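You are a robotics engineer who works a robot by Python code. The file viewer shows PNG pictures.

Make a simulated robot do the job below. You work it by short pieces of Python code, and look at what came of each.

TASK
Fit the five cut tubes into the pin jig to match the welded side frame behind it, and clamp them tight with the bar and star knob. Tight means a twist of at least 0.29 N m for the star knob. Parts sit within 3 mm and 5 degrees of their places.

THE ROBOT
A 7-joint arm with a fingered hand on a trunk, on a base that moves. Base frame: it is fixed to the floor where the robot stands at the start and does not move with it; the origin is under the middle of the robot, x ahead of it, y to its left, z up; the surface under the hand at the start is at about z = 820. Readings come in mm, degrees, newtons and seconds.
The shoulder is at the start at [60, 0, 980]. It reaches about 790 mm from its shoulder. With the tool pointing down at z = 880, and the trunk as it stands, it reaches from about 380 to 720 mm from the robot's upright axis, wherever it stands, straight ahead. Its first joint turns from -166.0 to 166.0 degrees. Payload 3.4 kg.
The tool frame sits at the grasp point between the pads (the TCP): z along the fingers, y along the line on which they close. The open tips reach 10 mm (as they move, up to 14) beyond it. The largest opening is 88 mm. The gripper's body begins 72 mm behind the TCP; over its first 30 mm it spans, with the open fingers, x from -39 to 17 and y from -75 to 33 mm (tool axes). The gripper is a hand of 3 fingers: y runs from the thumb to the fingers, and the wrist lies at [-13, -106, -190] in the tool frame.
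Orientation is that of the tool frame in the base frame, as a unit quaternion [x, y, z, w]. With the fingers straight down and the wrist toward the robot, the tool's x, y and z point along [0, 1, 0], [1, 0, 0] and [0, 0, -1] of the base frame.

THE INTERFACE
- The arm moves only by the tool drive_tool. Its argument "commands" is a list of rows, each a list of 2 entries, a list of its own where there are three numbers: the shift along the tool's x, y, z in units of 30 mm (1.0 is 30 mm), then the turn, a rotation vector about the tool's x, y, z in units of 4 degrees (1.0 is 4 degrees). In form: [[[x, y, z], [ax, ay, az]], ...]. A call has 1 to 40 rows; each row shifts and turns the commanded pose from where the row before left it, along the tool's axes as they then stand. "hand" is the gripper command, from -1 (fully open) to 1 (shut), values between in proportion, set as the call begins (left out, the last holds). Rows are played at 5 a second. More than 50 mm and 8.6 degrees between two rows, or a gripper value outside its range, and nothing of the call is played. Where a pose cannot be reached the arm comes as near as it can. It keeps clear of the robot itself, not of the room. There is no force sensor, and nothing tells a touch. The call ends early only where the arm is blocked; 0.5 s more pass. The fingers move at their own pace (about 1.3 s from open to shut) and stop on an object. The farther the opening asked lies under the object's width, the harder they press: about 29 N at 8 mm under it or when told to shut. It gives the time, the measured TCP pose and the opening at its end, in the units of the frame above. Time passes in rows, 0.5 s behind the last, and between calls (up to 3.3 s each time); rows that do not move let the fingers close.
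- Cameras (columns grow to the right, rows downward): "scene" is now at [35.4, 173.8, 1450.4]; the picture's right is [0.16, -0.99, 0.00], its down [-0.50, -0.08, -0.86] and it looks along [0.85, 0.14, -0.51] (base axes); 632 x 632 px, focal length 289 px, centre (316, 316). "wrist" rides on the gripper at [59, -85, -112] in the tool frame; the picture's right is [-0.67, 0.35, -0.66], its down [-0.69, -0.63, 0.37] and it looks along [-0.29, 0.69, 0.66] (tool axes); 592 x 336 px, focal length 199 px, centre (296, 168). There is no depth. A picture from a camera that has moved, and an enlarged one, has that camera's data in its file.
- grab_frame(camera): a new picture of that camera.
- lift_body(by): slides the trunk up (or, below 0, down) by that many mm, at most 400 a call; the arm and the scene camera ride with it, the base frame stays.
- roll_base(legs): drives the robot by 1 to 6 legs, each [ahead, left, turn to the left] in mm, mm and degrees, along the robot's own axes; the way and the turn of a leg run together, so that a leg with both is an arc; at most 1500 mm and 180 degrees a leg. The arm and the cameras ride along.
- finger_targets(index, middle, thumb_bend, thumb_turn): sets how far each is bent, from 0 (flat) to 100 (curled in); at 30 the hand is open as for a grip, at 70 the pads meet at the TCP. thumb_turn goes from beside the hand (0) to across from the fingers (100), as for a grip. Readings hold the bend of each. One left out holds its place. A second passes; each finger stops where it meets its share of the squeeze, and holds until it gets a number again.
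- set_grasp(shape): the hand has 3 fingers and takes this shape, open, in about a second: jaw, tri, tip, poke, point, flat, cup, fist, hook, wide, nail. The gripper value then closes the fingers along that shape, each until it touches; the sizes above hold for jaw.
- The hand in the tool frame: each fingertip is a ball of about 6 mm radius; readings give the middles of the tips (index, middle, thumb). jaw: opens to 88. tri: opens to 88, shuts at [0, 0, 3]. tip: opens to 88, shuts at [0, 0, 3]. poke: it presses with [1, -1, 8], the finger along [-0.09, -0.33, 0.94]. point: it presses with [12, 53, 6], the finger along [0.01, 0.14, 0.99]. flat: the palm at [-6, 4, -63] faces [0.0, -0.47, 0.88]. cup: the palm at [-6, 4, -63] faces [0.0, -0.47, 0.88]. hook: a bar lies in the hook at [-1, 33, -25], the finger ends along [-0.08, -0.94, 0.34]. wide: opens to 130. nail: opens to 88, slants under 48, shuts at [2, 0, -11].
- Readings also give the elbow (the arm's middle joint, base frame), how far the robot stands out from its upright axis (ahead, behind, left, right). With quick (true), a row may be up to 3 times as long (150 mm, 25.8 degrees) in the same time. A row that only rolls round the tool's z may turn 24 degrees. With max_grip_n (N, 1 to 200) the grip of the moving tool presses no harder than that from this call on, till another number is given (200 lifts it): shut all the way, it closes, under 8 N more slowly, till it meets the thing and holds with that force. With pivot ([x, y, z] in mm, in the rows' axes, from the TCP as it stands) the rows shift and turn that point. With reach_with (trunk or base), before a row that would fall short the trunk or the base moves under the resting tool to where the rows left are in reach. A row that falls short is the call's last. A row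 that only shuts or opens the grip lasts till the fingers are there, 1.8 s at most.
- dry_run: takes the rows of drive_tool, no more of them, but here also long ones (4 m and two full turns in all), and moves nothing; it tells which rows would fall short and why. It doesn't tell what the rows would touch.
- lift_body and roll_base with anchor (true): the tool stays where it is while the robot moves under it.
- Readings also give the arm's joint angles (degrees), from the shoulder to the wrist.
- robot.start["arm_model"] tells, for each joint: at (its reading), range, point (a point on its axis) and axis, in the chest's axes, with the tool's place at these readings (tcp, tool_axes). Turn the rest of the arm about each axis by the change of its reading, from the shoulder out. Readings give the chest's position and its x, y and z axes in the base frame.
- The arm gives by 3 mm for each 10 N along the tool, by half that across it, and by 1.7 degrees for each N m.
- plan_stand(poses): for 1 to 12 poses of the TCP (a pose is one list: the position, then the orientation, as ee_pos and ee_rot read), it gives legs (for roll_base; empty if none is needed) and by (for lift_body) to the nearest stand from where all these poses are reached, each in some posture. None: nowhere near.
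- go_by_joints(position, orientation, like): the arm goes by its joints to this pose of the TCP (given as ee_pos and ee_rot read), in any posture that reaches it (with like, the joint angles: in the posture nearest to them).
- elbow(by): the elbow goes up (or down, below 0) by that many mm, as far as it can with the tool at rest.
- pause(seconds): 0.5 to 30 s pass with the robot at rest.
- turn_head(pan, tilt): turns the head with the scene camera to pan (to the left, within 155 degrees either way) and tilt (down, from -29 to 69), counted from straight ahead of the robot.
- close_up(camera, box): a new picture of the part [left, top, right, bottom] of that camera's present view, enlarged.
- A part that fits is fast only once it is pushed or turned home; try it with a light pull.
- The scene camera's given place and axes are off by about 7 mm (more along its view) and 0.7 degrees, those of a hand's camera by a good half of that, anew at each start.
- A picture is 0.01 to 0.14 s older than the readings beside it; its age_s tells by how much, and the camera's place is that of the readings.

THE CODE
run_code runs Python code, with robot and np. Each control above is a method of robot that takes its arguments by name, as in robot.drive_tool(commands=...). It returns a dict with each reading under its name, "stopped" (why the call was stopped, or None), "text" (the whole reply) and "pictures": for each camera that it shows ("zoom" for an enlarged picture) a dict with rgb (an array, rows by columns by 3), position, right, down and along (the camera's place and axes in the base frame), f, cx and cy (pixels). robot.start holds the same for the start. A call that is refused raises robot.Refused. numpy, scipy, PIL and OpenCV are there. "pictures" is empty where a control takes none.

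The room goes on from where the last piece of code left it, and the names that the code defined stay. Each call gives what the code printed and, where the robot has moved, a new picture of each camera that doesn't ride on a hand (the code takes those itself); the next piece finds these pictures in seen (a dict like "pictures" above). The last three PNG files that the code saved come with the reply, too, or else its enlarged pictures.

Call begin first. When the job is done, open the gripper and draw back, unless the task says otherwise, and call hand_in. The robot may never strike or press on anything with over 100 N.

Request:
begin()

```text
The code runs in /workdir/runs/start0.
clock: 0.0
ee_pos: [485.2, -141.6, 1090.1]
ee_rot: [0.707, 0.707, -0.001, 0.0]
finger_gap: 87.7
shape: jaw
bend: [30.0, 30.0, 30.0, 97.0]
fingertips: [[5.0, 49.7, 1.9], [-9.0, 50.3, 2.5], [0.0, -50.6, 0.7]]
joint angles: [11.6, 2.8, -14.8, 86.0, 19.0, 58.5, -31.4]
elbow: [103.6, -19.3, 1240.8]
trunk travel left (down, up): [-453.0, 137.0]
robot x, y, heading: [-0.1, -1.9, -0.1]
stands out: [550.0, 245.0, 247.0, 236.0]
chest position: [0.4, 0.3, 979.8]
chest axes: [[1.0, 0.0, 0.0004], [0.0, 1.0, -0.0003], [-0.0004, 0.0003, 1.0]]
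head pan, tilt: [9.1, 30.7]
at 0 s; pictures: scene
```

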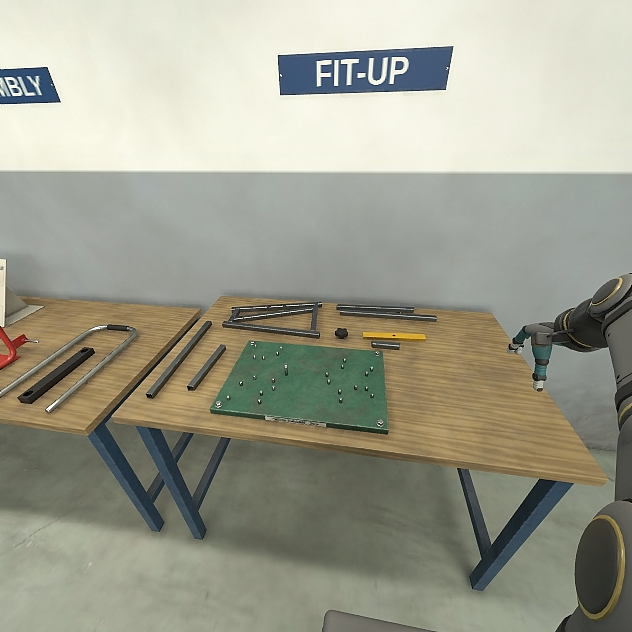

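```python
print(robot.start['arm_model'])
from PIL import Image
def save(p,name):
    Image.fromarray(np.asarray(p['rgb']).astype(np.uint8)).save(name)
r=robot.close_up(camera='scene',box=[130,270,450,450]); print(r['text']); p=r['pictures']['zoom']; print({k:v for k,v in p.items() if k!='rgb'},p['rgb'].shape); save(p,'a.png')
r=robot.close_up(camera='scene',box=[200,330,400,440]); save(r['pictures']['zoom'],'b.png')
r=robot.close_up(camera='scene',box=[210,285,340,350]); save(r['pictures']['zoom'],'c.png')
```

```text
{'at': [11.58, 2.83, -14.81, 86.04, 18.98, 58.53, -31.36], 'range': [[-164.0, 164.0], [-84.0, 118.0], [-147.0, 147.0], [2.0, 147.0], [-164.0, 164.0], [-115.0, 115.0], [-172.0, 172.0]], 'point': [[60.3, -0.3, -153.2], [60.4, -0.3, 0.3], [64.2, -1.1, 78.4], [103.7, -18.2, 258.7], [192.3, -61.6, 295.0], [381.6, -155.4, 299.4], [423.7, -155.3, 243.5]], 'axis': [[-0.0004, 0.0003, -1.0], [0.2007, 0.9797, 0.0002], [0.0488, -0.0102, 0.9988], [0.4441, 0.8959, -0.0125], [0.8959, -0.4438, 0.0208], [0.4157, 0.8539, 0.3132], [0.6015, 0.0003, -0.7989]], 'slides': [False, False, False, False, False, False, False], 'tcp': [487.4, -142.6, 109.6], 'tool_axes': [[-0.0001, 1.0, 0.0003], [1.0, 0.0001, -0.0004], [-0.0004, 0.0003, -1.0]]}
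1.98 times; it has an f, cx and cy of its own
{'position': array([  35.4,  173.8, 1450.4]), 'right': array([ 1.585e-01, -9.874e-01,  4.000e-04]), 'down': array([-0.5032, -0.0811, -0.8604]), 'along': array([ 0.8495,  0.1362, -0.5097]), 'f': 570.5, 'cx': 367.4, 'cy': 229.1, 'age_s': 0.043} (632, 632, 3)
at 0 s; pictures: a.png, b.png, c.png
```

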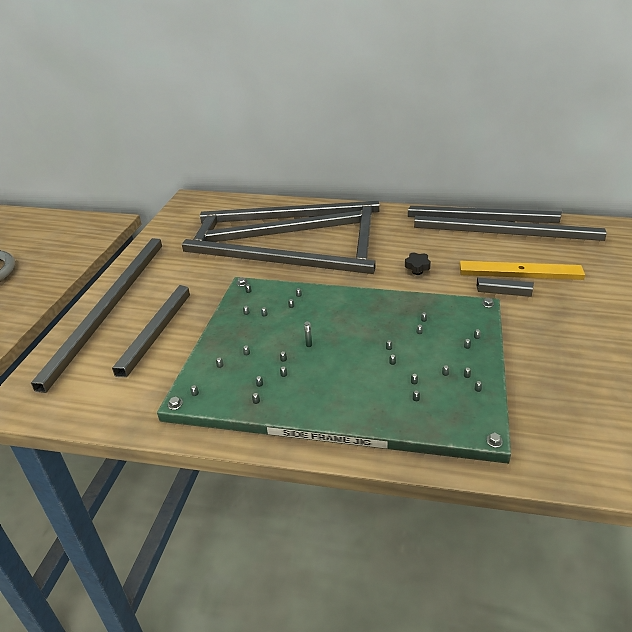

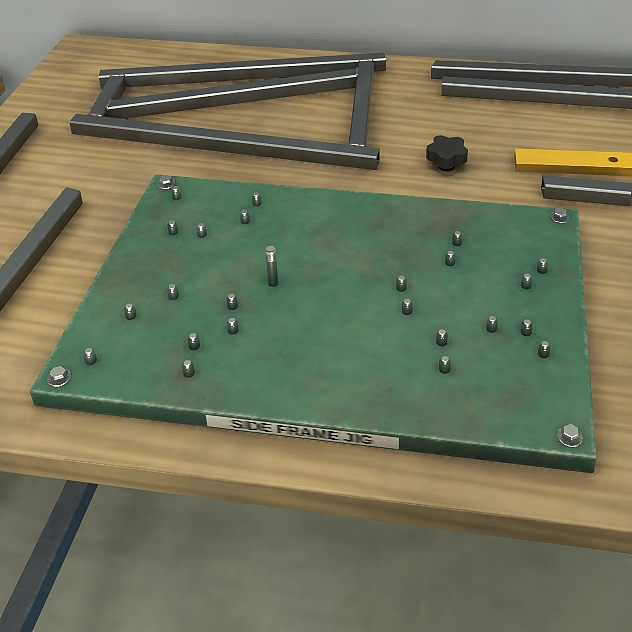

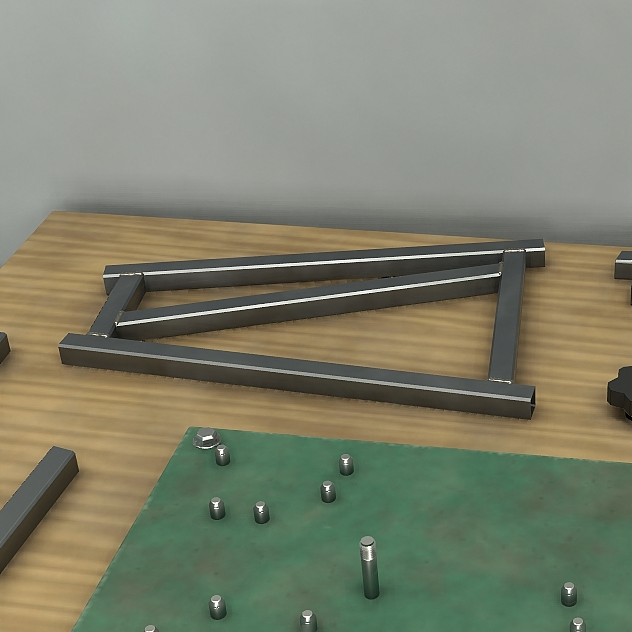

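```python
import cv2
from scipy.spatial.transform import Rotation as Rot
np.set_printoptions(precision=1,suppress=True)
def ray(p,u,v):
    d=np.array(p['along'])+np.array(p['right'])*(u-p['cx'])/p['f']+np.array(p['down'])*(v-p['cy'])/p['f']
    return d/np.linalg.norm(d)
def hit(p,u,v,z):
    d=ray(p,u,v);o=np.array(p['position']);return o+d*(z-o[2])/d[2]
def proj(p,P):
    P=np.asarray(P,float)-np.array(p['position'])
    z=P@np.array(p['along'])
    return np.stack([p['cx']+p['f']*(P@np.array(p['right']))/z,p['cy']+p['f']*(P@np.array(p['down']))/z],-1)
def ortho(p,z,xr,yr,s=1.0,name=None,grid=50):
    # up = +x, right = -y
    H=int((xr[1]-xr[0])*s);W=int((yr[1]-yr[0])*s)
    X=xr[1]-np.arange(H)/s;Y=yr[1]-np.arange(W)/s
    XX,YY=np.meshgrid(X,Y,indexing='ij')
    uv=proj(p,np.stack([XX,YY,np.full_like(XX,z)],-1)).astype(np.float32)
    im=cv2.remap(np.asarray(p['rgb']).astype(np.uint8),uv[...,0],uv[...,1],cv2.INTER_CUBIC)
    im=np.ascontiguousarray(im)
    if grid:
        for x in range(int(np.ceil(xr[0]/grid)*grid),int(xr[1])+1,grid):
            r=int(round((xr[1]-x)*s)); cv2.line(im,(0,r),(8,r),(255,0,0),1); cv2.putText(im,str(x),(10,r+4),0,0.4,(255,255,0),1)
        for y in range(int(np.ceil(yr[0]/grid)*grid),int(yr[1])+1,grid):
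            c=int(round((yr[1]-y)*s)); cv2.line(im,(c,0),(c,8),(255,0,0),1); cv2.putText(im,str(y),(c-12,20),0,0.4,(255,255,0),1)
        for x in range(int(np.ceil(xr[0]/grid)*grid),int(xr[1])+1,grid):
            for y in range(int(np.ceil(yr[0]/grid)*grid),int(yr[1])+1,grid):
                cv2.circle(im,(int(round((yr[1]-y)*s)),int(round((xr[1]-x)*s))),1,(255,0,0),-1)
    if name: Image.fromarray(im).save(name)
    return im
p0=p
s=robot.start['pictures']['scene']
for uv in [(112,420),(605,480),(222,296),(492,313)]: print(hit(s,*uv,820))
_=ortho(p0,840,(450,1250),(-150,850),1.0,'a.png')
```

```text
[463.2 792.4 820. ]
[ 491.7 -393.5  820. ]
[1201.4  822.3  820. ]
[1233.6 -411.5  820. ]
at 0 s; pictures: a.png
```

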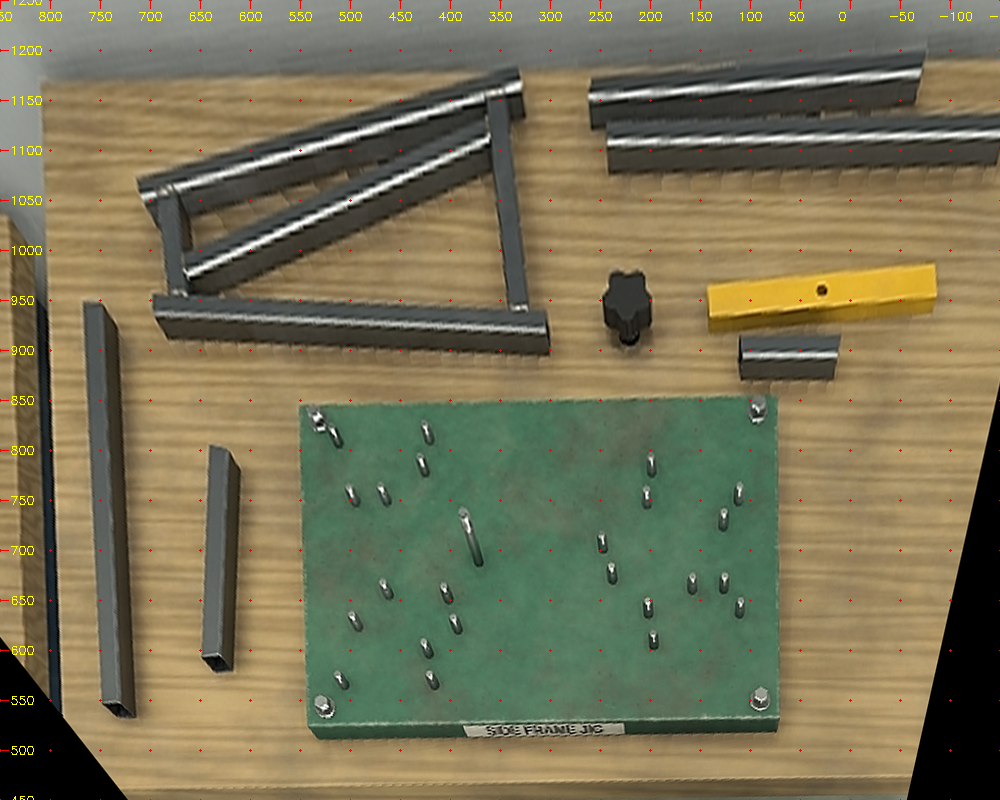

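```python
r=robot.turn_head(pan=0,tilt=69); print(r['text']); save(r['pictures']['scene'],'a.png'); pd=r['pictures']['scene']
r=robot.turn_head(pan=-70,tilt=60); save(r['pictures']['scene'],'b.png')
r=robot.grab_frame(camera='wrist'); save(r['pictures']['wrist'],'c.png'); print({k:v for k,v in r['pictures']['wrist'].items() if k!='rgb'})
```

```text
clock: 1.4
ee_pos: [485.2, -141.6, 1090.1]
ee_rot: [0.707, 0.707, -0.001, 0.0]
finger_gap: 87.7
shape: jaw
bend: [30.0, 30.0, 30.0, 97.0]
fingertips: [[5.0, 49.7, 1.9], [-9.0, 50.3, 2.5], [0.0, -50.6, 0.7]]
joint angles: [11.6, 2.8, -14.8, 86.0, 19.0, 58.5, -31.4]
elbow: [103.6, -19.3, 1240.8]
trunk travel left (down, up): [-453.0, 137.0]
robot x, y, heading: [-0.1, -1.9, -0.1]
stands out: [550.0, 245.0, 237.0, 236.0]
chest position: [0.4, 0.3, 979.8]
chest axes: [[1.0, 0.0, 0.0004], [0.0, 1.0, -0.0003], [-0.0004, 0.0003, 1.0]]
head pan, tilt: [0.1, 68.7]
Traceback (most recent call last):
  File "code3", line 1, in <module>
    r=robot.turn_head(pan=0,tilt=69); print(r['text']); save(r['pictures']['scene'],'a.png'); pd=r['pictures']['scene']
                                                             ~~~~~~~~~~~~~^^^^^^^^^
KeyError: 'scene'
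at 1 s; pictures: scene
```

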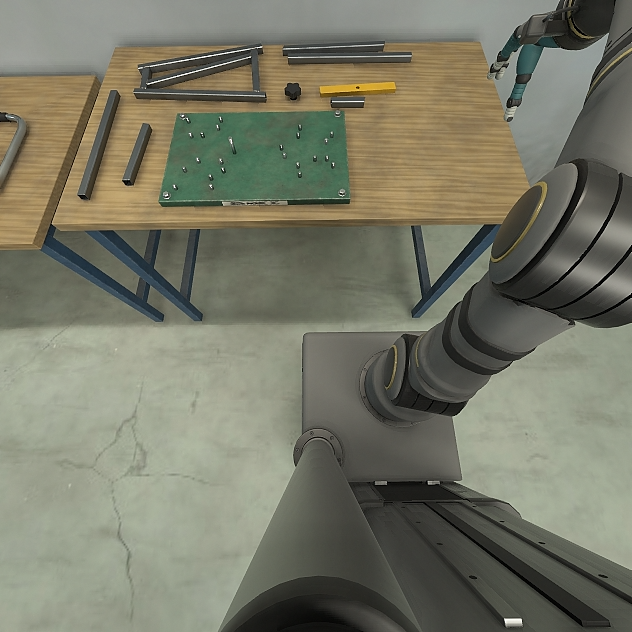

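```python
pd=seen['scene']; print({k:v for k,v in pd.items() if k!='rgb'})
for z in (700,740,780,820):
    print(z,[hit(pd,*uv,z) for uv in [(303,333),(303,440),(462,480),(400,388)]])
print([hit(pd,*uv,0) for uv in [(198,320),(417,317)]])
def frame(cam): return robot.grab_frame(camera=cam)['pictures'][cam]
w=frame('wrist'); save(w,'c.png'); print({k:v for k,v in w.items() if k!='rgb'})
r=robot.turn_head(pan=90,tilt=69); save(frame('scene'),'b.png')
r=robot.turn_head(pan=-90,tilt=69); 
```

```text
{'position': array([  -1.6,  158.5, 1396.6]), 'right': array([ 0., -1.,  0.]), 'down': array([-0.9, -0. , -0.4]), 'along': array([ 0.4,  0. , -0.9]), 'f': 288.8, 'cx': 316.0, 'cy': 316.0, 'age_s': 0.052}
700 [array([224.2, 191.6, 700. ]), array([-24.8, 187.1, 700. ]), array([-102.2, -151.4,  700. ]), array([ 88.4, -39.8, 700. ])]
740 [array([211.2, 189.7, 740. ]), array([-23.5, 185.4, 740. ]), array([ -96.4, -133.6,  740. ]), array([ 83.2, -28.4, 740. ])]
780 [array([198.3, 187.8, 780. ]), array([-22.1, 183.8, 780. ]), array([ -90.6, -115.8,  780. ]), array([ 78.1, -17. , 780. ])]
820 [array([185.3, 185.9, 820. ]), array([-20.8, 182.1, 820. ]), array([-84.9, -98. , 820. ]), array([ 72.9,  -5.7, 820. ])]
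[array([520.6, 768.1,   0. ]), array([ 539.2, -364.8,    0. ])]
{'position': array([ 401. ,  -82.9, 1199.9]), 'right': array([ 0.3, -0.7,  0.7]), 'down': array([-0.6, -0.7, -0.4]), 'along': array([ 0.7, -0.3, -0.7]), 'f': 198.7, 'cx': 296.0, 'cy': 168.0, 'age_s': 0.024}
at 7 s; pictures: scene, c.png, b.png
```

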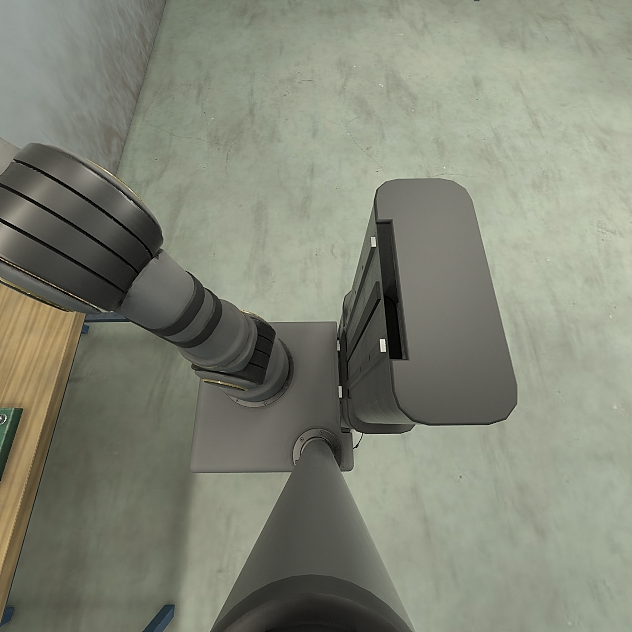

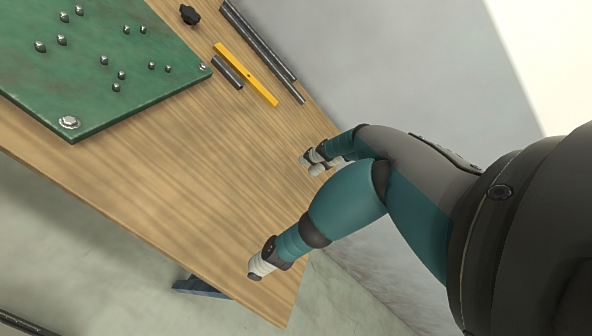

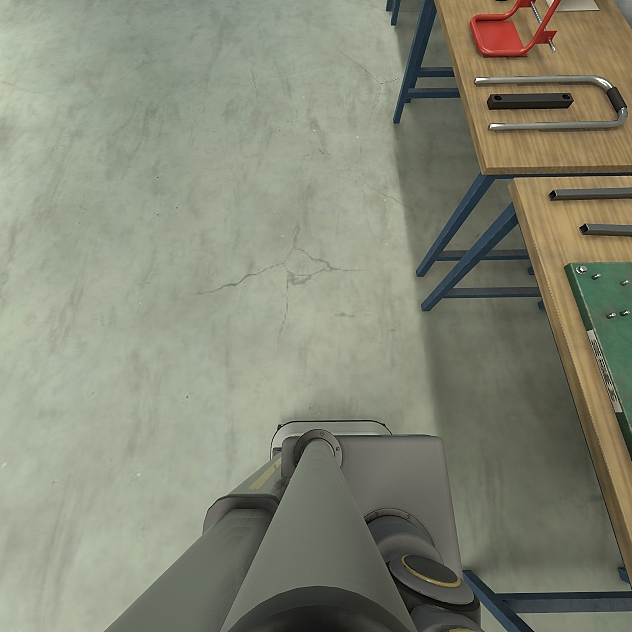

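```python
import time
np.set_printoptions(precision=2,suppress=True)
ST={}
def upd(r):
    for k,v in r.items():
        if k not in('pictures','text'): ST[k]=v
    return r
r=upd(robot.pause(seconds=0.5)); print(list(r.keys()))
def pose(): return np.array(ST['ee_pos'],float),Rot.from_quat(ST['ee_rot'])
RD=Rot.from_matrix(np.array([[0,1,0],[1,0,0],[0,0,-1]]).T)
def Rz(a): return Rot.from_euler('z',a,degrees=True)
def Rx(a): return Rot.from_euler('x',a,degrees=True)
def Ry(a): return Rot.from_euler('y',a,degrees=True)
def rows_to(P0,R0,P1,R1,step=40,astep=7):
    d=np.array(P1,float)-P0; rv=(R0.inv()*R1).as_rotvec()
    n=int(max(1,np.ceil(np.linalg.norm(d)/step),np.ceil(np.degrees(np.linalg.norm(rv))/astep)))
    rows=[];R=R0
    for i in range(n):
        rows.append([(R.inv().apply(d/n)/30).tolist(),(np.degrees(rv/n)/4).tolist()])
        R=R*Rot.from_rotvec(rv/n)
    return rows
for P in ([1165,95,830],[1120,45,830],[730,750,830]):
    print(robot.plan_stand(poses=[list(P)+RD.as_quat().tolist()])['text'])
```

```text
['stopped', 'text', 'clock', 'ee_pos', 'ee_rot', 'finger_gap', 'shape', 'bend', 'fingertips', 'joint angles', 'elbow', 'trunk travel left (down, up)', 'robot x, y, heading', 'stands out', 'chest position', 'chest axes', 'head pan, tilt', 'pictures']
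legs: None
by: None
legs: [[450.0, 0.0, 0.0]]
by: -100.0
legs: [[225.0, 450.0, 0.0]]
by: 0.0
at 7 s; pictures: scene
```

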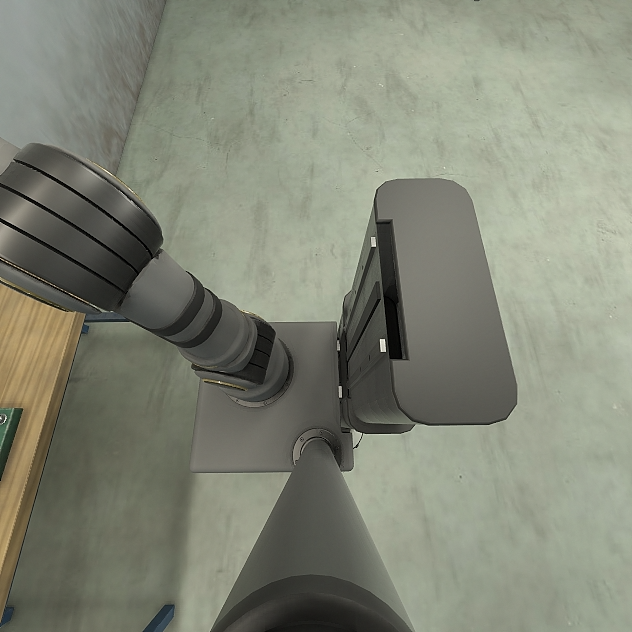

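```python
from scipy.optimize import least_squares
AM=robot.start['arm_model']
Q0=np.array(AM['at']);PT=np.array(AM['point']);AX=np.array(AM['axis']);AX=AX/np.linalg.norm(AX,axis=1)[:,None];RG=np.array(AM['range'])
T0=np.array(AM['tcp']);TA=np.array(AM['tool_axes']).T
def fk(q,pts=False):
    R=np.eye(3);t=np.zeros(3);J=[]
    for i in range(7):
        J.append(R@PT[i]+t)
        Ri=Rot.from_rotvec(AX[i]*np.radians(q[i]-Q0[i])).as_matrix()
        t=t+R@(PT[i]-Ri@PT[i]);R=R@Ri
    if pts: return R@T0+t,R@TA,np.array(J)
    return R@T0+t,R@TA
def chest(): return np.array(ST['chest position']),np.array(ST['chest axes']).T
def ik(P,R,q0=None,ch=None):
    c,A=ch if ch is not None else chest()
    Pl=A.T@(np.array(P)-c);Rl=A.T@R.as_matrix()
    q0=np.array(ST['joint angles'] if q0 is None else q0,float)
    def f(q):
        p,r=fk(q)
        return np.r_[p-Pl,Rot.from_matrix(Rl.T@r).as_rotvec()*300,(q-q0)*0.01]
    s=least_squares(f,np.clip(q0,RG[:,0]+1,RG[:,1]-1),bounds=(RG[:,0],RG[:,1]))
    return s.x,np.linalg.norm(s.fun[:6])
def drive(rows,**k):
    out=None
    for i in range(0,len(rows),40):
        out=upd(robot.drive_tool(commands=rows[i:i+40],**k))
        if out['stopped']: print('STOPPED',out['stopped']);break
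    return out
def show():
    P,R=pose();print('t',ST['clock'],'P',P,'rel',(R*RD.inv()).as_euler('xyz',degrees=True),'gap',ST['finger_gap'],'q',ST['joint angles'],'base',ST['robot x, y, heading'])
def move(P=None,R=None,step=40,astep=7,quiet=False,**k):
    P0,R0=pose()
    P=P0 if P is None else np.array(P,float); R=R0 if R is None else R
    r=drive(rows_to(P0,R0,P,R,step,astep),**k)
    if not quiet: show()
    return r
def dry(P,R,step=40):
    P0,R0=pose(); print(robot.dry_run(commands=rows_to(P0,R0,P,R,step,7)[:40])['text'])
upd(robot.lift_body(by=137)); show(); print(ST['chest position'])
for a in (150,-150,180):
    print(a,ik([380,-200,1000],Rz(a)*RD))
```

```text
t 9.2 P [ 485.5 -141.5 1226.2] rel [-0.08  0.08 -0.  ] gap 87.8 q [12.3, 2.8, -14.0, 86.1, 18.9, 58.4, -31.3] base [-0.1, -1.9, -0.1]
[-0.9, 0.5, 1116.0]
150 (array([  44.41,   40.63,   21.27,   77.56,   -9.84,  101.23, -172.  ]), np.float64(0.005505734677358613))
-150 (array([-30.66,  50.12, -69.23,  96.05,  12.6 ,  79.85, 109.46]), np.float64(0.004225785136119871))
180 (array([  67.39,   59.23,   71.21,   83.95,  -51.6 ,  113.91, -172.  ]), np.float64(0.013435938847224358))
at 9 s; pictures: scene
```

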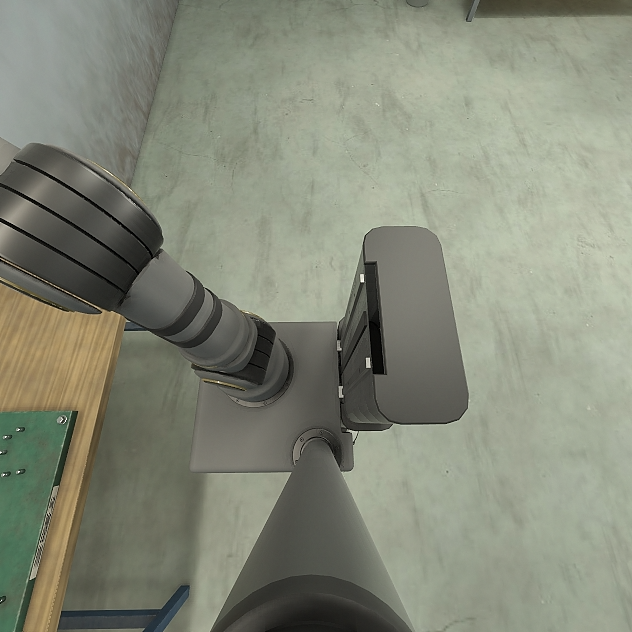

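```python
dry([400,-100,1000],Rz(-130)*RD)
move([400,-100,1000],Rz(-130)*RD)
w=frame('wrist'); save(w,'c.png')
```

```text
every row is in reach
fingertips at the last pose, as now bent (base frame): [[374.0, -141.0, 998.0], [363.0, -133.0, 997.0], [434.0, -62.0, 999.0]]
t 13.6 P [ 401.7  -99.7 1001.5] rel [   0.32    0.12 -129.99] gap 87.8 q [3.6, 21.7, 2.5, 104.3, -29.4, 80.6, 140.8] base [-0.1, -1.9, -0.1]
at 14 s; pictures: scene, c.png
```

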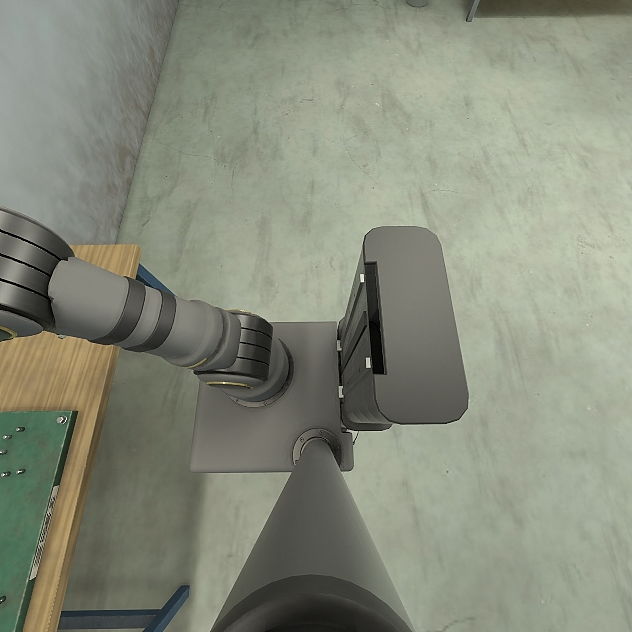

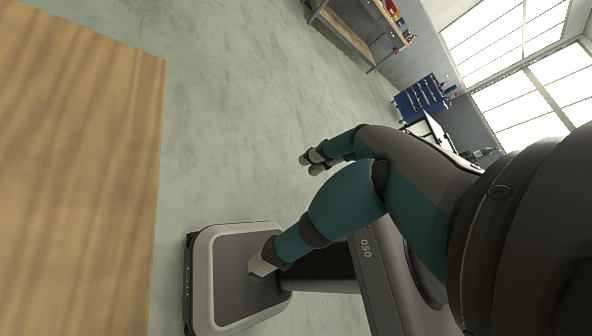

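```python
move([390,-200,940],Rz(-150)*RD)
w=frame('wrist'); save(w,'b.png'); print({k:v for k,v in w.items() if k!='rgb'})
def cu(cam,box): return robot.close_up(camera=cam,box=list(box))['pictures']['zoom']
z=cu('wrist',[180,100,500,336]); save(z,'c.png')
```

```text
t 14.9 P [ 389.4 -198.4  938.4] rel [  -0.36   -0.07 -150.  ] gap 87.8 q [13.8, 36.4, -5.6, 94.8, -24.3, 76.4, 142.4] base [-0.1, -1.9, -0.1]
{'position': array([ 493.9, -207.5, 1048.6]), 'right': array([-0.63,  0.4 ,  0.66]), 'down': array([ 0.2 ,  0.91, -0.36]), 'along': array([-0.75, -0.1 , -0.66]), 'f': 198.7, 'cx': 296.0, 'cy': 168.0, 'age_s': 0.032}
at 15 s; pictures: scene, b.png, c.png
```

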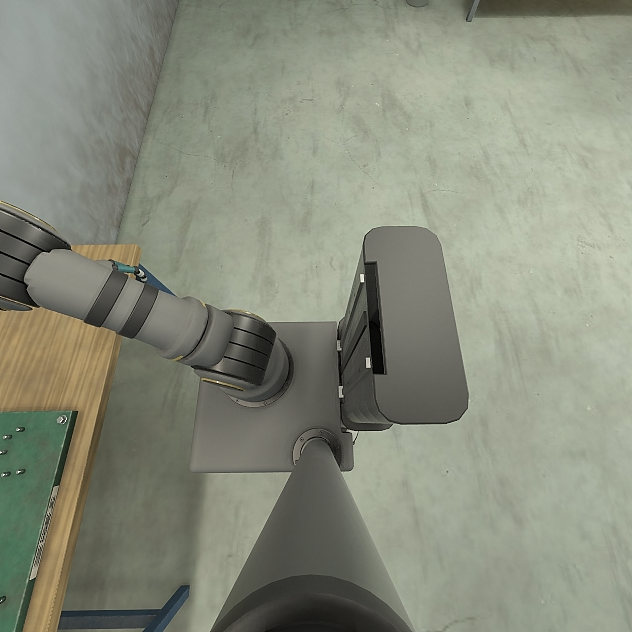

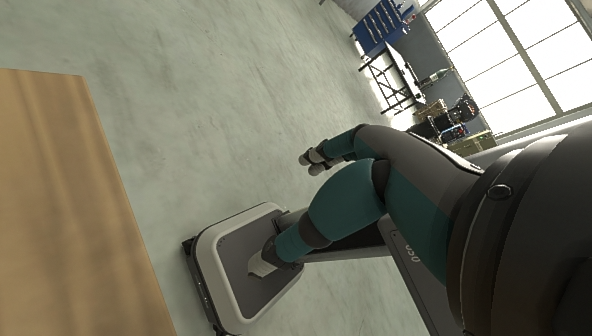

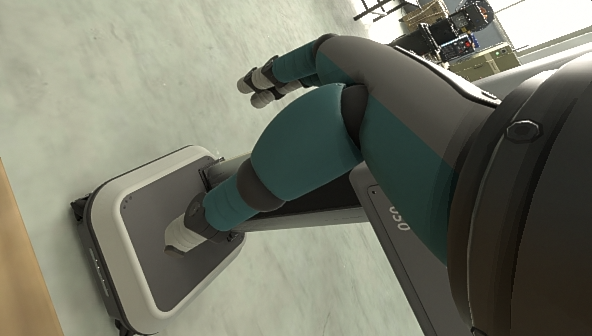

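```python
def hitx(p,u,v,x):
    d=ray(p,u,v);o=np.array(p['position']);return o+d*(x-o[0])/d[0]
for x in (190,210,230):
    print(x,hitx(z,350,175,x),hitx(z,425,330,x),hitx(z,450,290,x))
s2=seen['scene']
for zz in (860,877,900): print(zz,hit(s2,191,471,zz),hit(s2,337,322,zz),hit(s2,262,372,zz), hit(s2,318,452,zz))
# table edge triangulation
print(hit(s2,139,245,820),hit(s2,60,630,820),hit(w,82,76,820),hit(w,177,335,820))
```

```text
190 [ 190.   -105.98  893.3 ] [190.    69.9  895.01] [190.    22.76 937.23]
210 [ 210.   -112.66  903.52] [210.    51.64 905.11] [210.     7.61 944.56]
230 [ 230.   -119.34  913.74] [230.    33.38 915.22] [230.    -7.55 951.88]
860 [198.41 181.01 860.  ] [-111.79 -147.52  860.  ] [ 65.73 -23.48 860.  ] [-64.28 145.03 860.  ]
877 [191.88 178.94 877.  ] [-110.49 -141.28  877.  ] [ 62.55 -20.38 877.  ] [-64.17 143.88 877.  ]
900 [183.05 176.15 900.  ] [-108.72 -132.84  900.  ] [ 58.25 -16.18 900.  ] [-64.03 142.31 900.  ]
[ 459.53 -401.84  820.  ] [415.85 448.66 820.  ] [ 464.34 -389.29  820.  ] [ 460.52 -136.09  820.  ]
at 15 s; pictures: none, as the robot has not moved
```

```python
move([380,-300,1020],Rz(-40)*RD)
dry([150,-480,950],Rz(100)*RD)
move([150,-480,950],Rz(100)*RD)
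dry([120,-480,760],Rz(90)*RD)
move([120,-480,760],Rz(90)*RD)
print(ST['chest position'])
w=frame('wrist'); save(w,'b.png'); print({k:v for k,v in w.items() if k!='rgb'})
z=cu('wrist',[300,0,592,170]); save(z,'c.png')
```

```text
t 18.6 P [ 378.8 -302.3 1020.1] rel [ -0.35  -0.21 -39.84] gap 87.8 q [57.0, 7.4, 11.0, 119.9, 8.7, 16.0, -14.4] base [-0.1, -1.9, -0.1]
would fall short: row 18, 19, 20 (row 18: joint 6 at its end (1 is at the shoulder); short by 9.0 mm and 4.0 degrees; no clear posture reaches the last pose from here; it does with the base 0.0 mm ahead and -100.0 to the left; it does with the tool turned by [-30.0, -5.0, 0.0] degrees about the base axes; with reach_with the robot looks for a place from which the rows are in reach)
fingertips at the last pose, as now bent (base frame): [[138.0, -432.0, 947.0], [152.0, -428.0, 946.0], [160.0, -528.0, 948.0]]
t 23.5 P [ 179.5 -455.7  959.7] rel [-0.86  0.74 81.97] gap 87.8 q [84.0, 73.1, 23.2, 26.8, -6.2, 114.7, -153.4] base [-0.1, -1.9, -0.1]
would fall short: row 3, 4, 5, 6 (row 3: joint 6 at its end (1 is at the shoulder); short by 36.0 mm and 1.0 degrees; no clear posture reaches the last pose from here; it does with the base 0.0 mm ahead and -100.0 to the left; it does with the tool turned by [-30.0, 0.0, 0.0] degrees about the base axes; with reach_with the robot looks for a place from which the rows are in reach)
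fingertips at the last pose, as now bent (base frame): [[114.0, -431.0, 758.0], [128.0, -429.0, 757.0], [119.0, -529.0, 759.0]]
t 24.3 P [ 162.5 -461.3  904.4] rel [-0.48  0.43 84.27] gap 87.8 q [82.5, 84.4, 20.2, 15.6, -7.9, 115.2, -159.7] base [-0.1, -1.9, -0.1]
[-0.3, -1.1, 1118.7]
{'position': array([  94.9, -537.9, 1014.2]), 'right': array([0.7 , 0.29, 0.66]), 'down': array([ 0.62, -0.7 , -0.35]), 'along': array([ 0.36,  0.66, -0.67]), 'f': 198.7, 'cx': 296.0, 'cy': 168.0, 'age_s': 0.03}
at 24 s; pictures: scene, b.png, c.png
```

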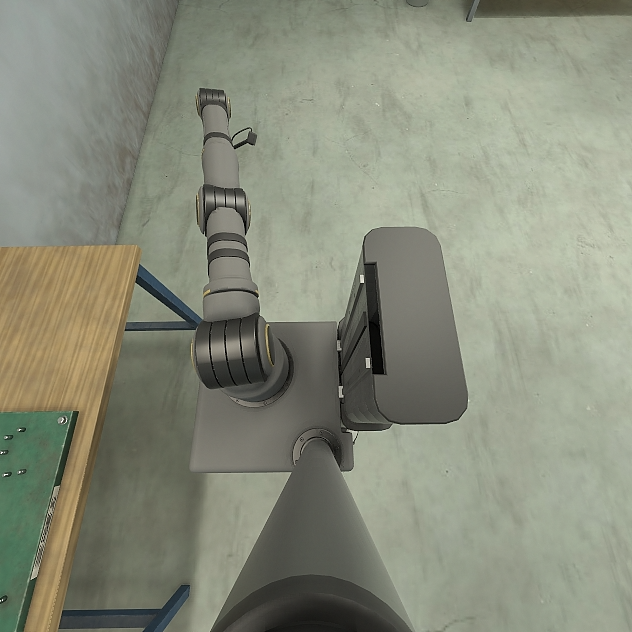

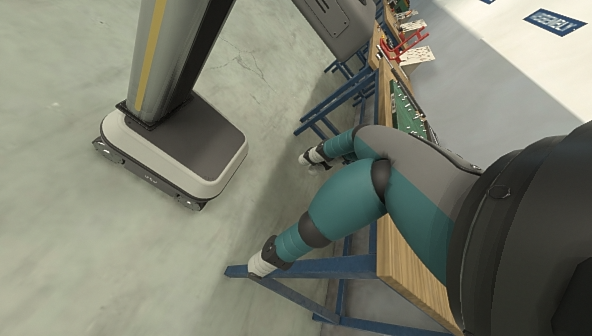

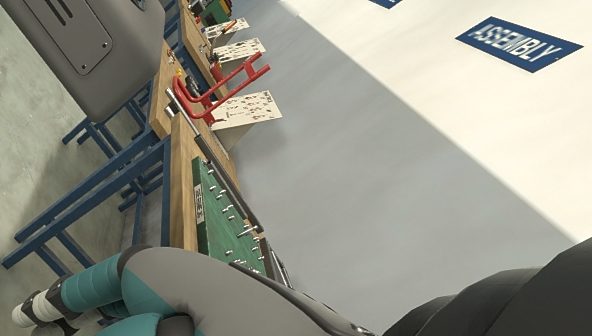

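```python
def hity(p,u,v,y):
    d=ray(p,u,v);o=np.array(p['position']);return o+d*(y-o[1])/d[1]
for uv in [(292,0),(338,62),(375,30),(376,5)]: print(hity(w,*uv,-115))
P,R=pose()
move(P+[0,60,60],Rz(25)*Rx(20)*R)
w=frame('wrist'); save(w,'b.png'); print({k:v for k,v in w.items() if k!='rgb'})
```

```text
[  32.76 -115.    884.48]
[ 162.17 -115.    882.94]
[ 163.11 -115.    960.77]
[ 135.02 -115.    979.32]
t 25.2 P [ 163.  -453.3  911. ] rel [ 0.14 -1.03 86.79] gap 87.8 q [83.2, 80.2, 19.9, 22.9, -8.3, 114.3, -160.8] base [-0.1, -1.9, -0.1]
{'position': array([  97.8, -535.2, 1021.2]), 'right': array([0.69, 0.3 , 0.66]), 'down': array([ 0.65, -0.66, -0.38]), 'along': array([ 0.32,  0.69, -0.65]), 'f': 198.7, 'cx': 296.0, 'cy': 168.0, 'age_s': 0.032}
at 25 s; pictures: scene, b.png
```

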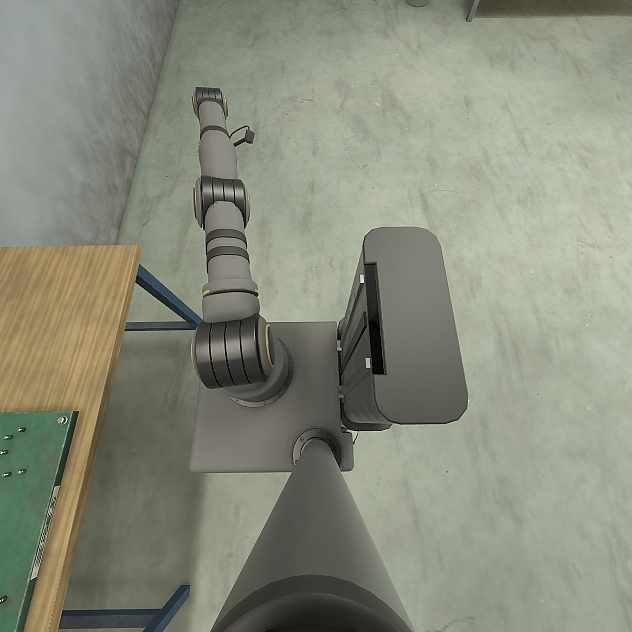

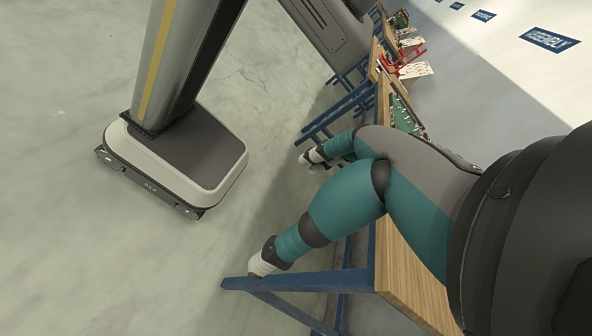

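```python
move([250,-400,1050],Rz(30)*RD)
r=upd(robot.go_by_joints(position=[420,-250,1150],orientation=(Rz(-20)*RD).as_quat().tolist(),like=[30,0,0,90,0,55,0])); show(); print(r['stopped'])
r=upd(robot.roll_base(legs=[[230,160,0]])); show(); print(r['stopped'])
upd(robot.turn_head(pan=0,tilt=55))
```

```text
t 28.3 P [ 249.3 -398.8 1050.9] rel [ 0.   0.  30.1] gap 87.8 q [94.5, 35.6, 25.3, 77.2, 21.8, 79.4, -108.3] base [-0.1, -1.9, -0.1]
t 31.4 P [ 419.4 -250.2 1153.7] rel [  0.     0.   -20.11] gap 87.8 q [45.4, -0.8, 4.0, 103.7, 18.7, 43.4, -31.1] base [-0.1, -1.9, -0.1]
None
t 33.4 P [ 649.1  -89.  1156. ] rel [ -0.07  -0.09 -20.11] gap 87.8 q [45.4, -0.8, 4.0, 103.4, 18.5, 43.7, -30.9] base [228.3, 158.5, 0.0]
None
at 35 s; pictures: scene
```

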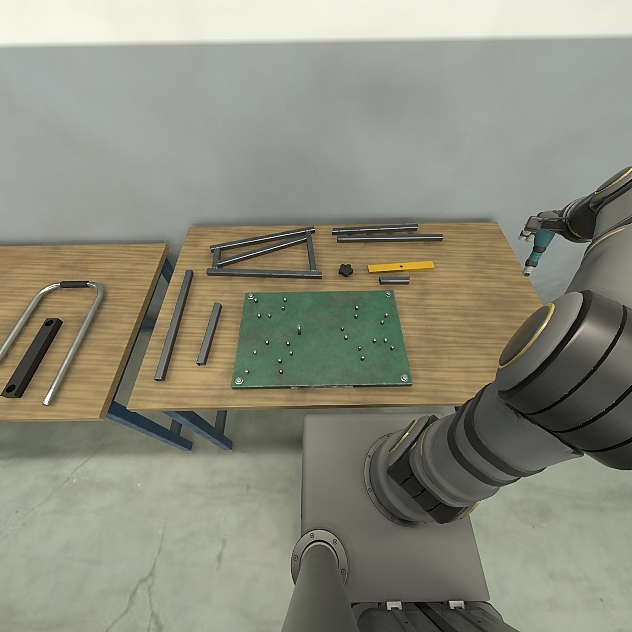

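```python
def tiles(cam,box,size):
    out=[]
    l,t,r_,b=box
    nx=int(np.ceil((r_-l)/size));ny=int(np.ceil((b-t)/size))
    for j in range(ny):
        for i in range(nx):
            x0=l+(r_-l-size)*(i/max(nx-1,1));y0=t+(b-t-size)*(j/max(ny-1,1))
            out.append(cu(cam,[int(x0),int(y0),int(x0)+size,int(y0)+size]))
    return out
def mosaic(ps,z,xr,yr,s=1.0,name=None,grid=50):
    H=int((xr[1]-xr[0])*s);W=int((yr[1]-yr[0])*s)
    X=xr[1]-np.arange(H)/s;Y=yr[1]-np.arange(W)/s
    XX,YY=np.meshgrid(X,Y,indexing='ij');G=np.stack([XX,YY,np.full_like(XX,z)],-1)
    im=np.zeros((H,W,3),np.uint8);best=np.zeros((H,W))
    for p in ps:
        uv=proj(p,G).astype(np.float32);h,w_=p['rgb'].shape[:2]
        m=np.minimum(np.minimum(uv[...,0],w_-1-uv[...,0]),np.minimum(uv[...,1],h-1-uv[...,1]))
        t=cv2.remap(np.asarray(p['rgb']).astype(np.uint8),uv[...,0]-0.5,uv[...,1]-0.5,cv2.INTER_CUBIC)
        k=m>best; im[k]=t[k];best[k]=m[k]
    if grid:
        xs=range(int(np.ceil(xr[0]/grid)*grid),int(xr[1])+1,grid);ys=range(int(np.ceil(yr[0]/grid)*grid),int(yr[1])+1,grid)
        for x in xs:
            r=int(round((xr[1]-x)*s)); cv2.putText(im,str(x),(2,r+4),0,0.4,(255,255,0),1)
        for y in ys:
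            c=int(round((yr[1]-y)*s)); cv2.putText(im,str(y),(c-12,12),0,0.4,(255,255,0),1)
        for x in xs:
            for y in ys: cv2.circle(im,(int(round((yr[1]-y)*s)),int(round((xr[1]-x)*s))),1,(255,0,0),-1)
    if name: Image.fromarray(im).save(name)
    return im
S1=tiles('scene',[145,210,455,400],106)
print(len(S1),S1[0]['f'],S1[0]['position'])
mosaic(S1,840,(860,1220),(270,780),2.4,'a.png')
mosaic(S1,840,(840,1220),(-200,300),2.4,'b.png')
_=mosaic(S1,840,(490,980),(50,800),1.7,'c.png')
```

```text
6 1722.1 [ 244.8  319.6 1551.3]
at 35 s; pictures: a.png, b.png, c.png
```

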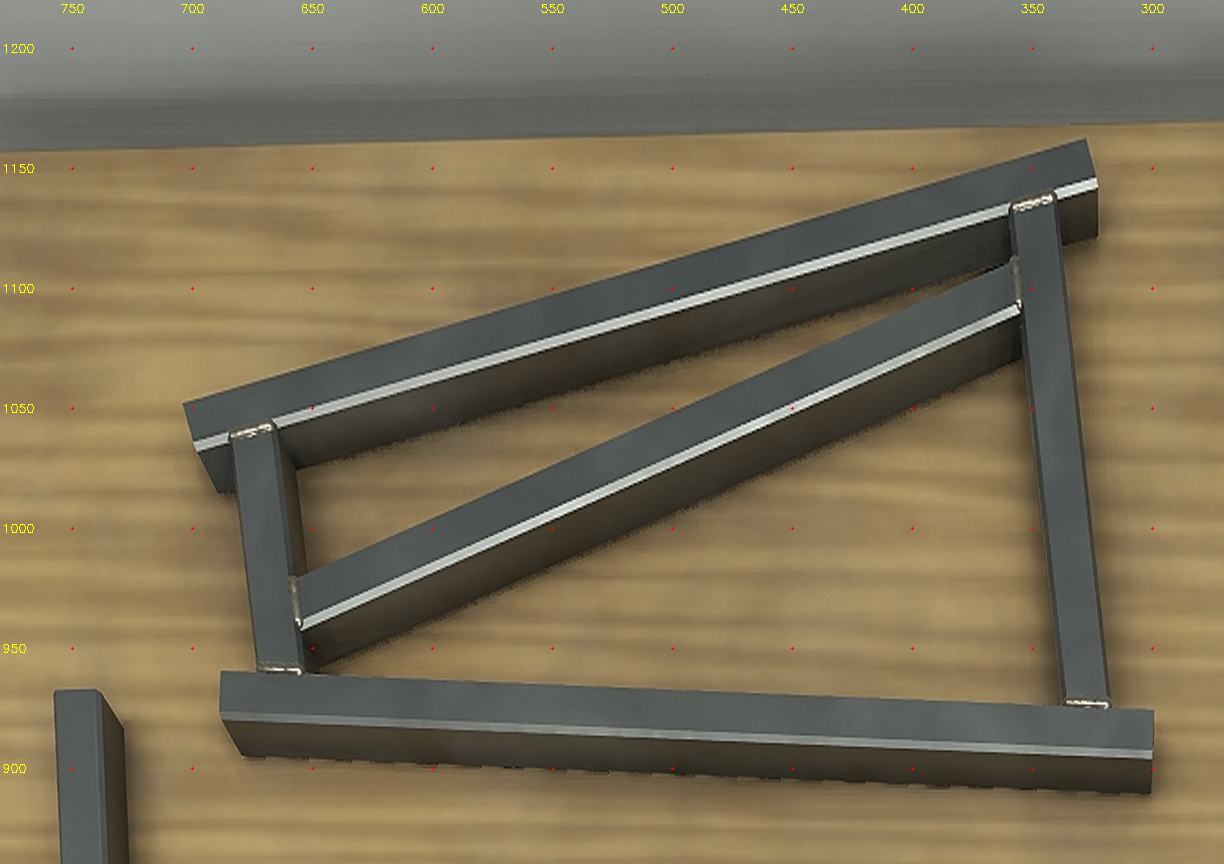

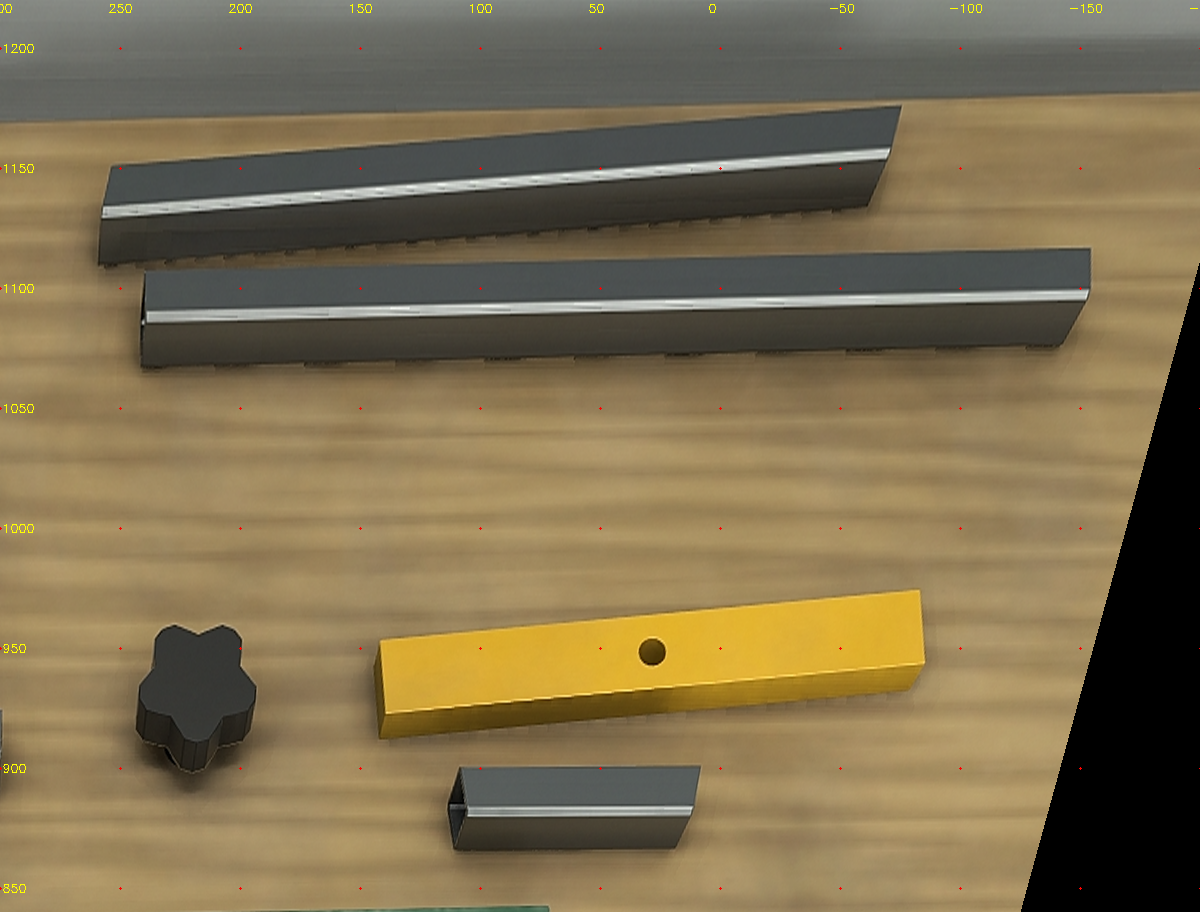

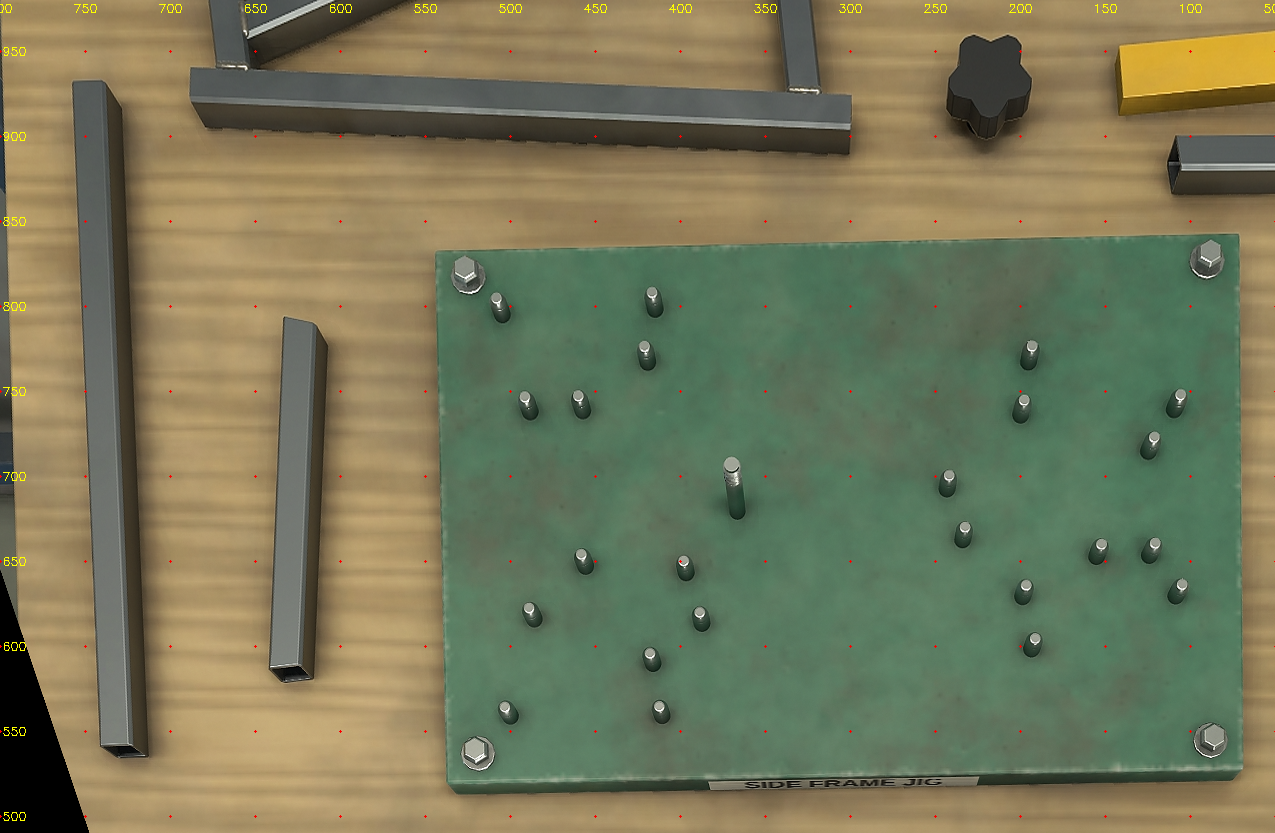

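```python
pins0=np.array([(803,508),(806,416),(777,421),(746,491),(746,460),(653,458),(622,489),(650,398),(620,389),(596,418),(565,412),(564,503),
 (777,193),(745,198),(747,106),(722,122),(700,242),(670,233),(660,152),(660,121),(636,105),(636,197),(605,191)],float)
def tozs(p,xy,z0,z1):
    o=np.array(p['position']);P=np.c_[xy,np.full(len(xy),z0)];return o+(P-o)*(z1-o[2])/(z0-o[2])
PIN=tozs(S1[0],pins0,840,853); STUD=tozs(S1[0],np.array([[707,370.]]),840,890)[0]
print(STUD)
r=upd(robot.roll_base(legs=[[-70,0,0]])); show()
move([600,250,1000],RD)
move([600,330,950],RD)
w=frame('wrist'); save(w,'b.png')
def look(cam,P,half,w=None):
    w=w or frame(cam); u,v=proj(w,P);h,wd=w['rgb'].shape[:2]
    hx=half;hy=half*h/wd
    u=np.clip(u,hx,wd-hx);v=np.clip(v,hy,h-hy)
    return cu(cam,[int(round(u-hx)),int(round(v-hy)),int(round(u+hx)),int(round(v+hy))])
t0=time.time();z=look('wrist',STUD,50,w);print(time.time()-t0,z['f']); save(z,'c.png')
z=look('wrist',PIN[7],50,w);save(z,'a.png')
```

```text
[674.51 366.46 890.  ]
t 36.8 P [ 578.4  -89.1 1156.4] rel [ -0.07  -0.09 -20.2 ] gap 87.8 q [45.4, -0.8, 4.0, 103.4, 18.5, 43.7, -30.9] base [160.3, 162.9, 0.1]
t 39.6 P [ 598.   249.7 1001.2] rel [ 0.08 -0.24 -0.16] gap 87.8 q [52.1, -0.7, 67.2, 133.5, -38.8, 13.5, 50.6] base [160.3, 162.9, 0.1]
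t 40.7 P [602.8 330.6 946.2] rel [-0.08  0.08 -0.08] gap 87.8 q [21.9, 24.9, 55.1, 126.9, -90.9, 34.4, 103.2] base [160.3, 162.9, 0.1]
0.5772378444671631 1171.6
at 41 s; pictures: scene, b.png, c.png, a.png
```

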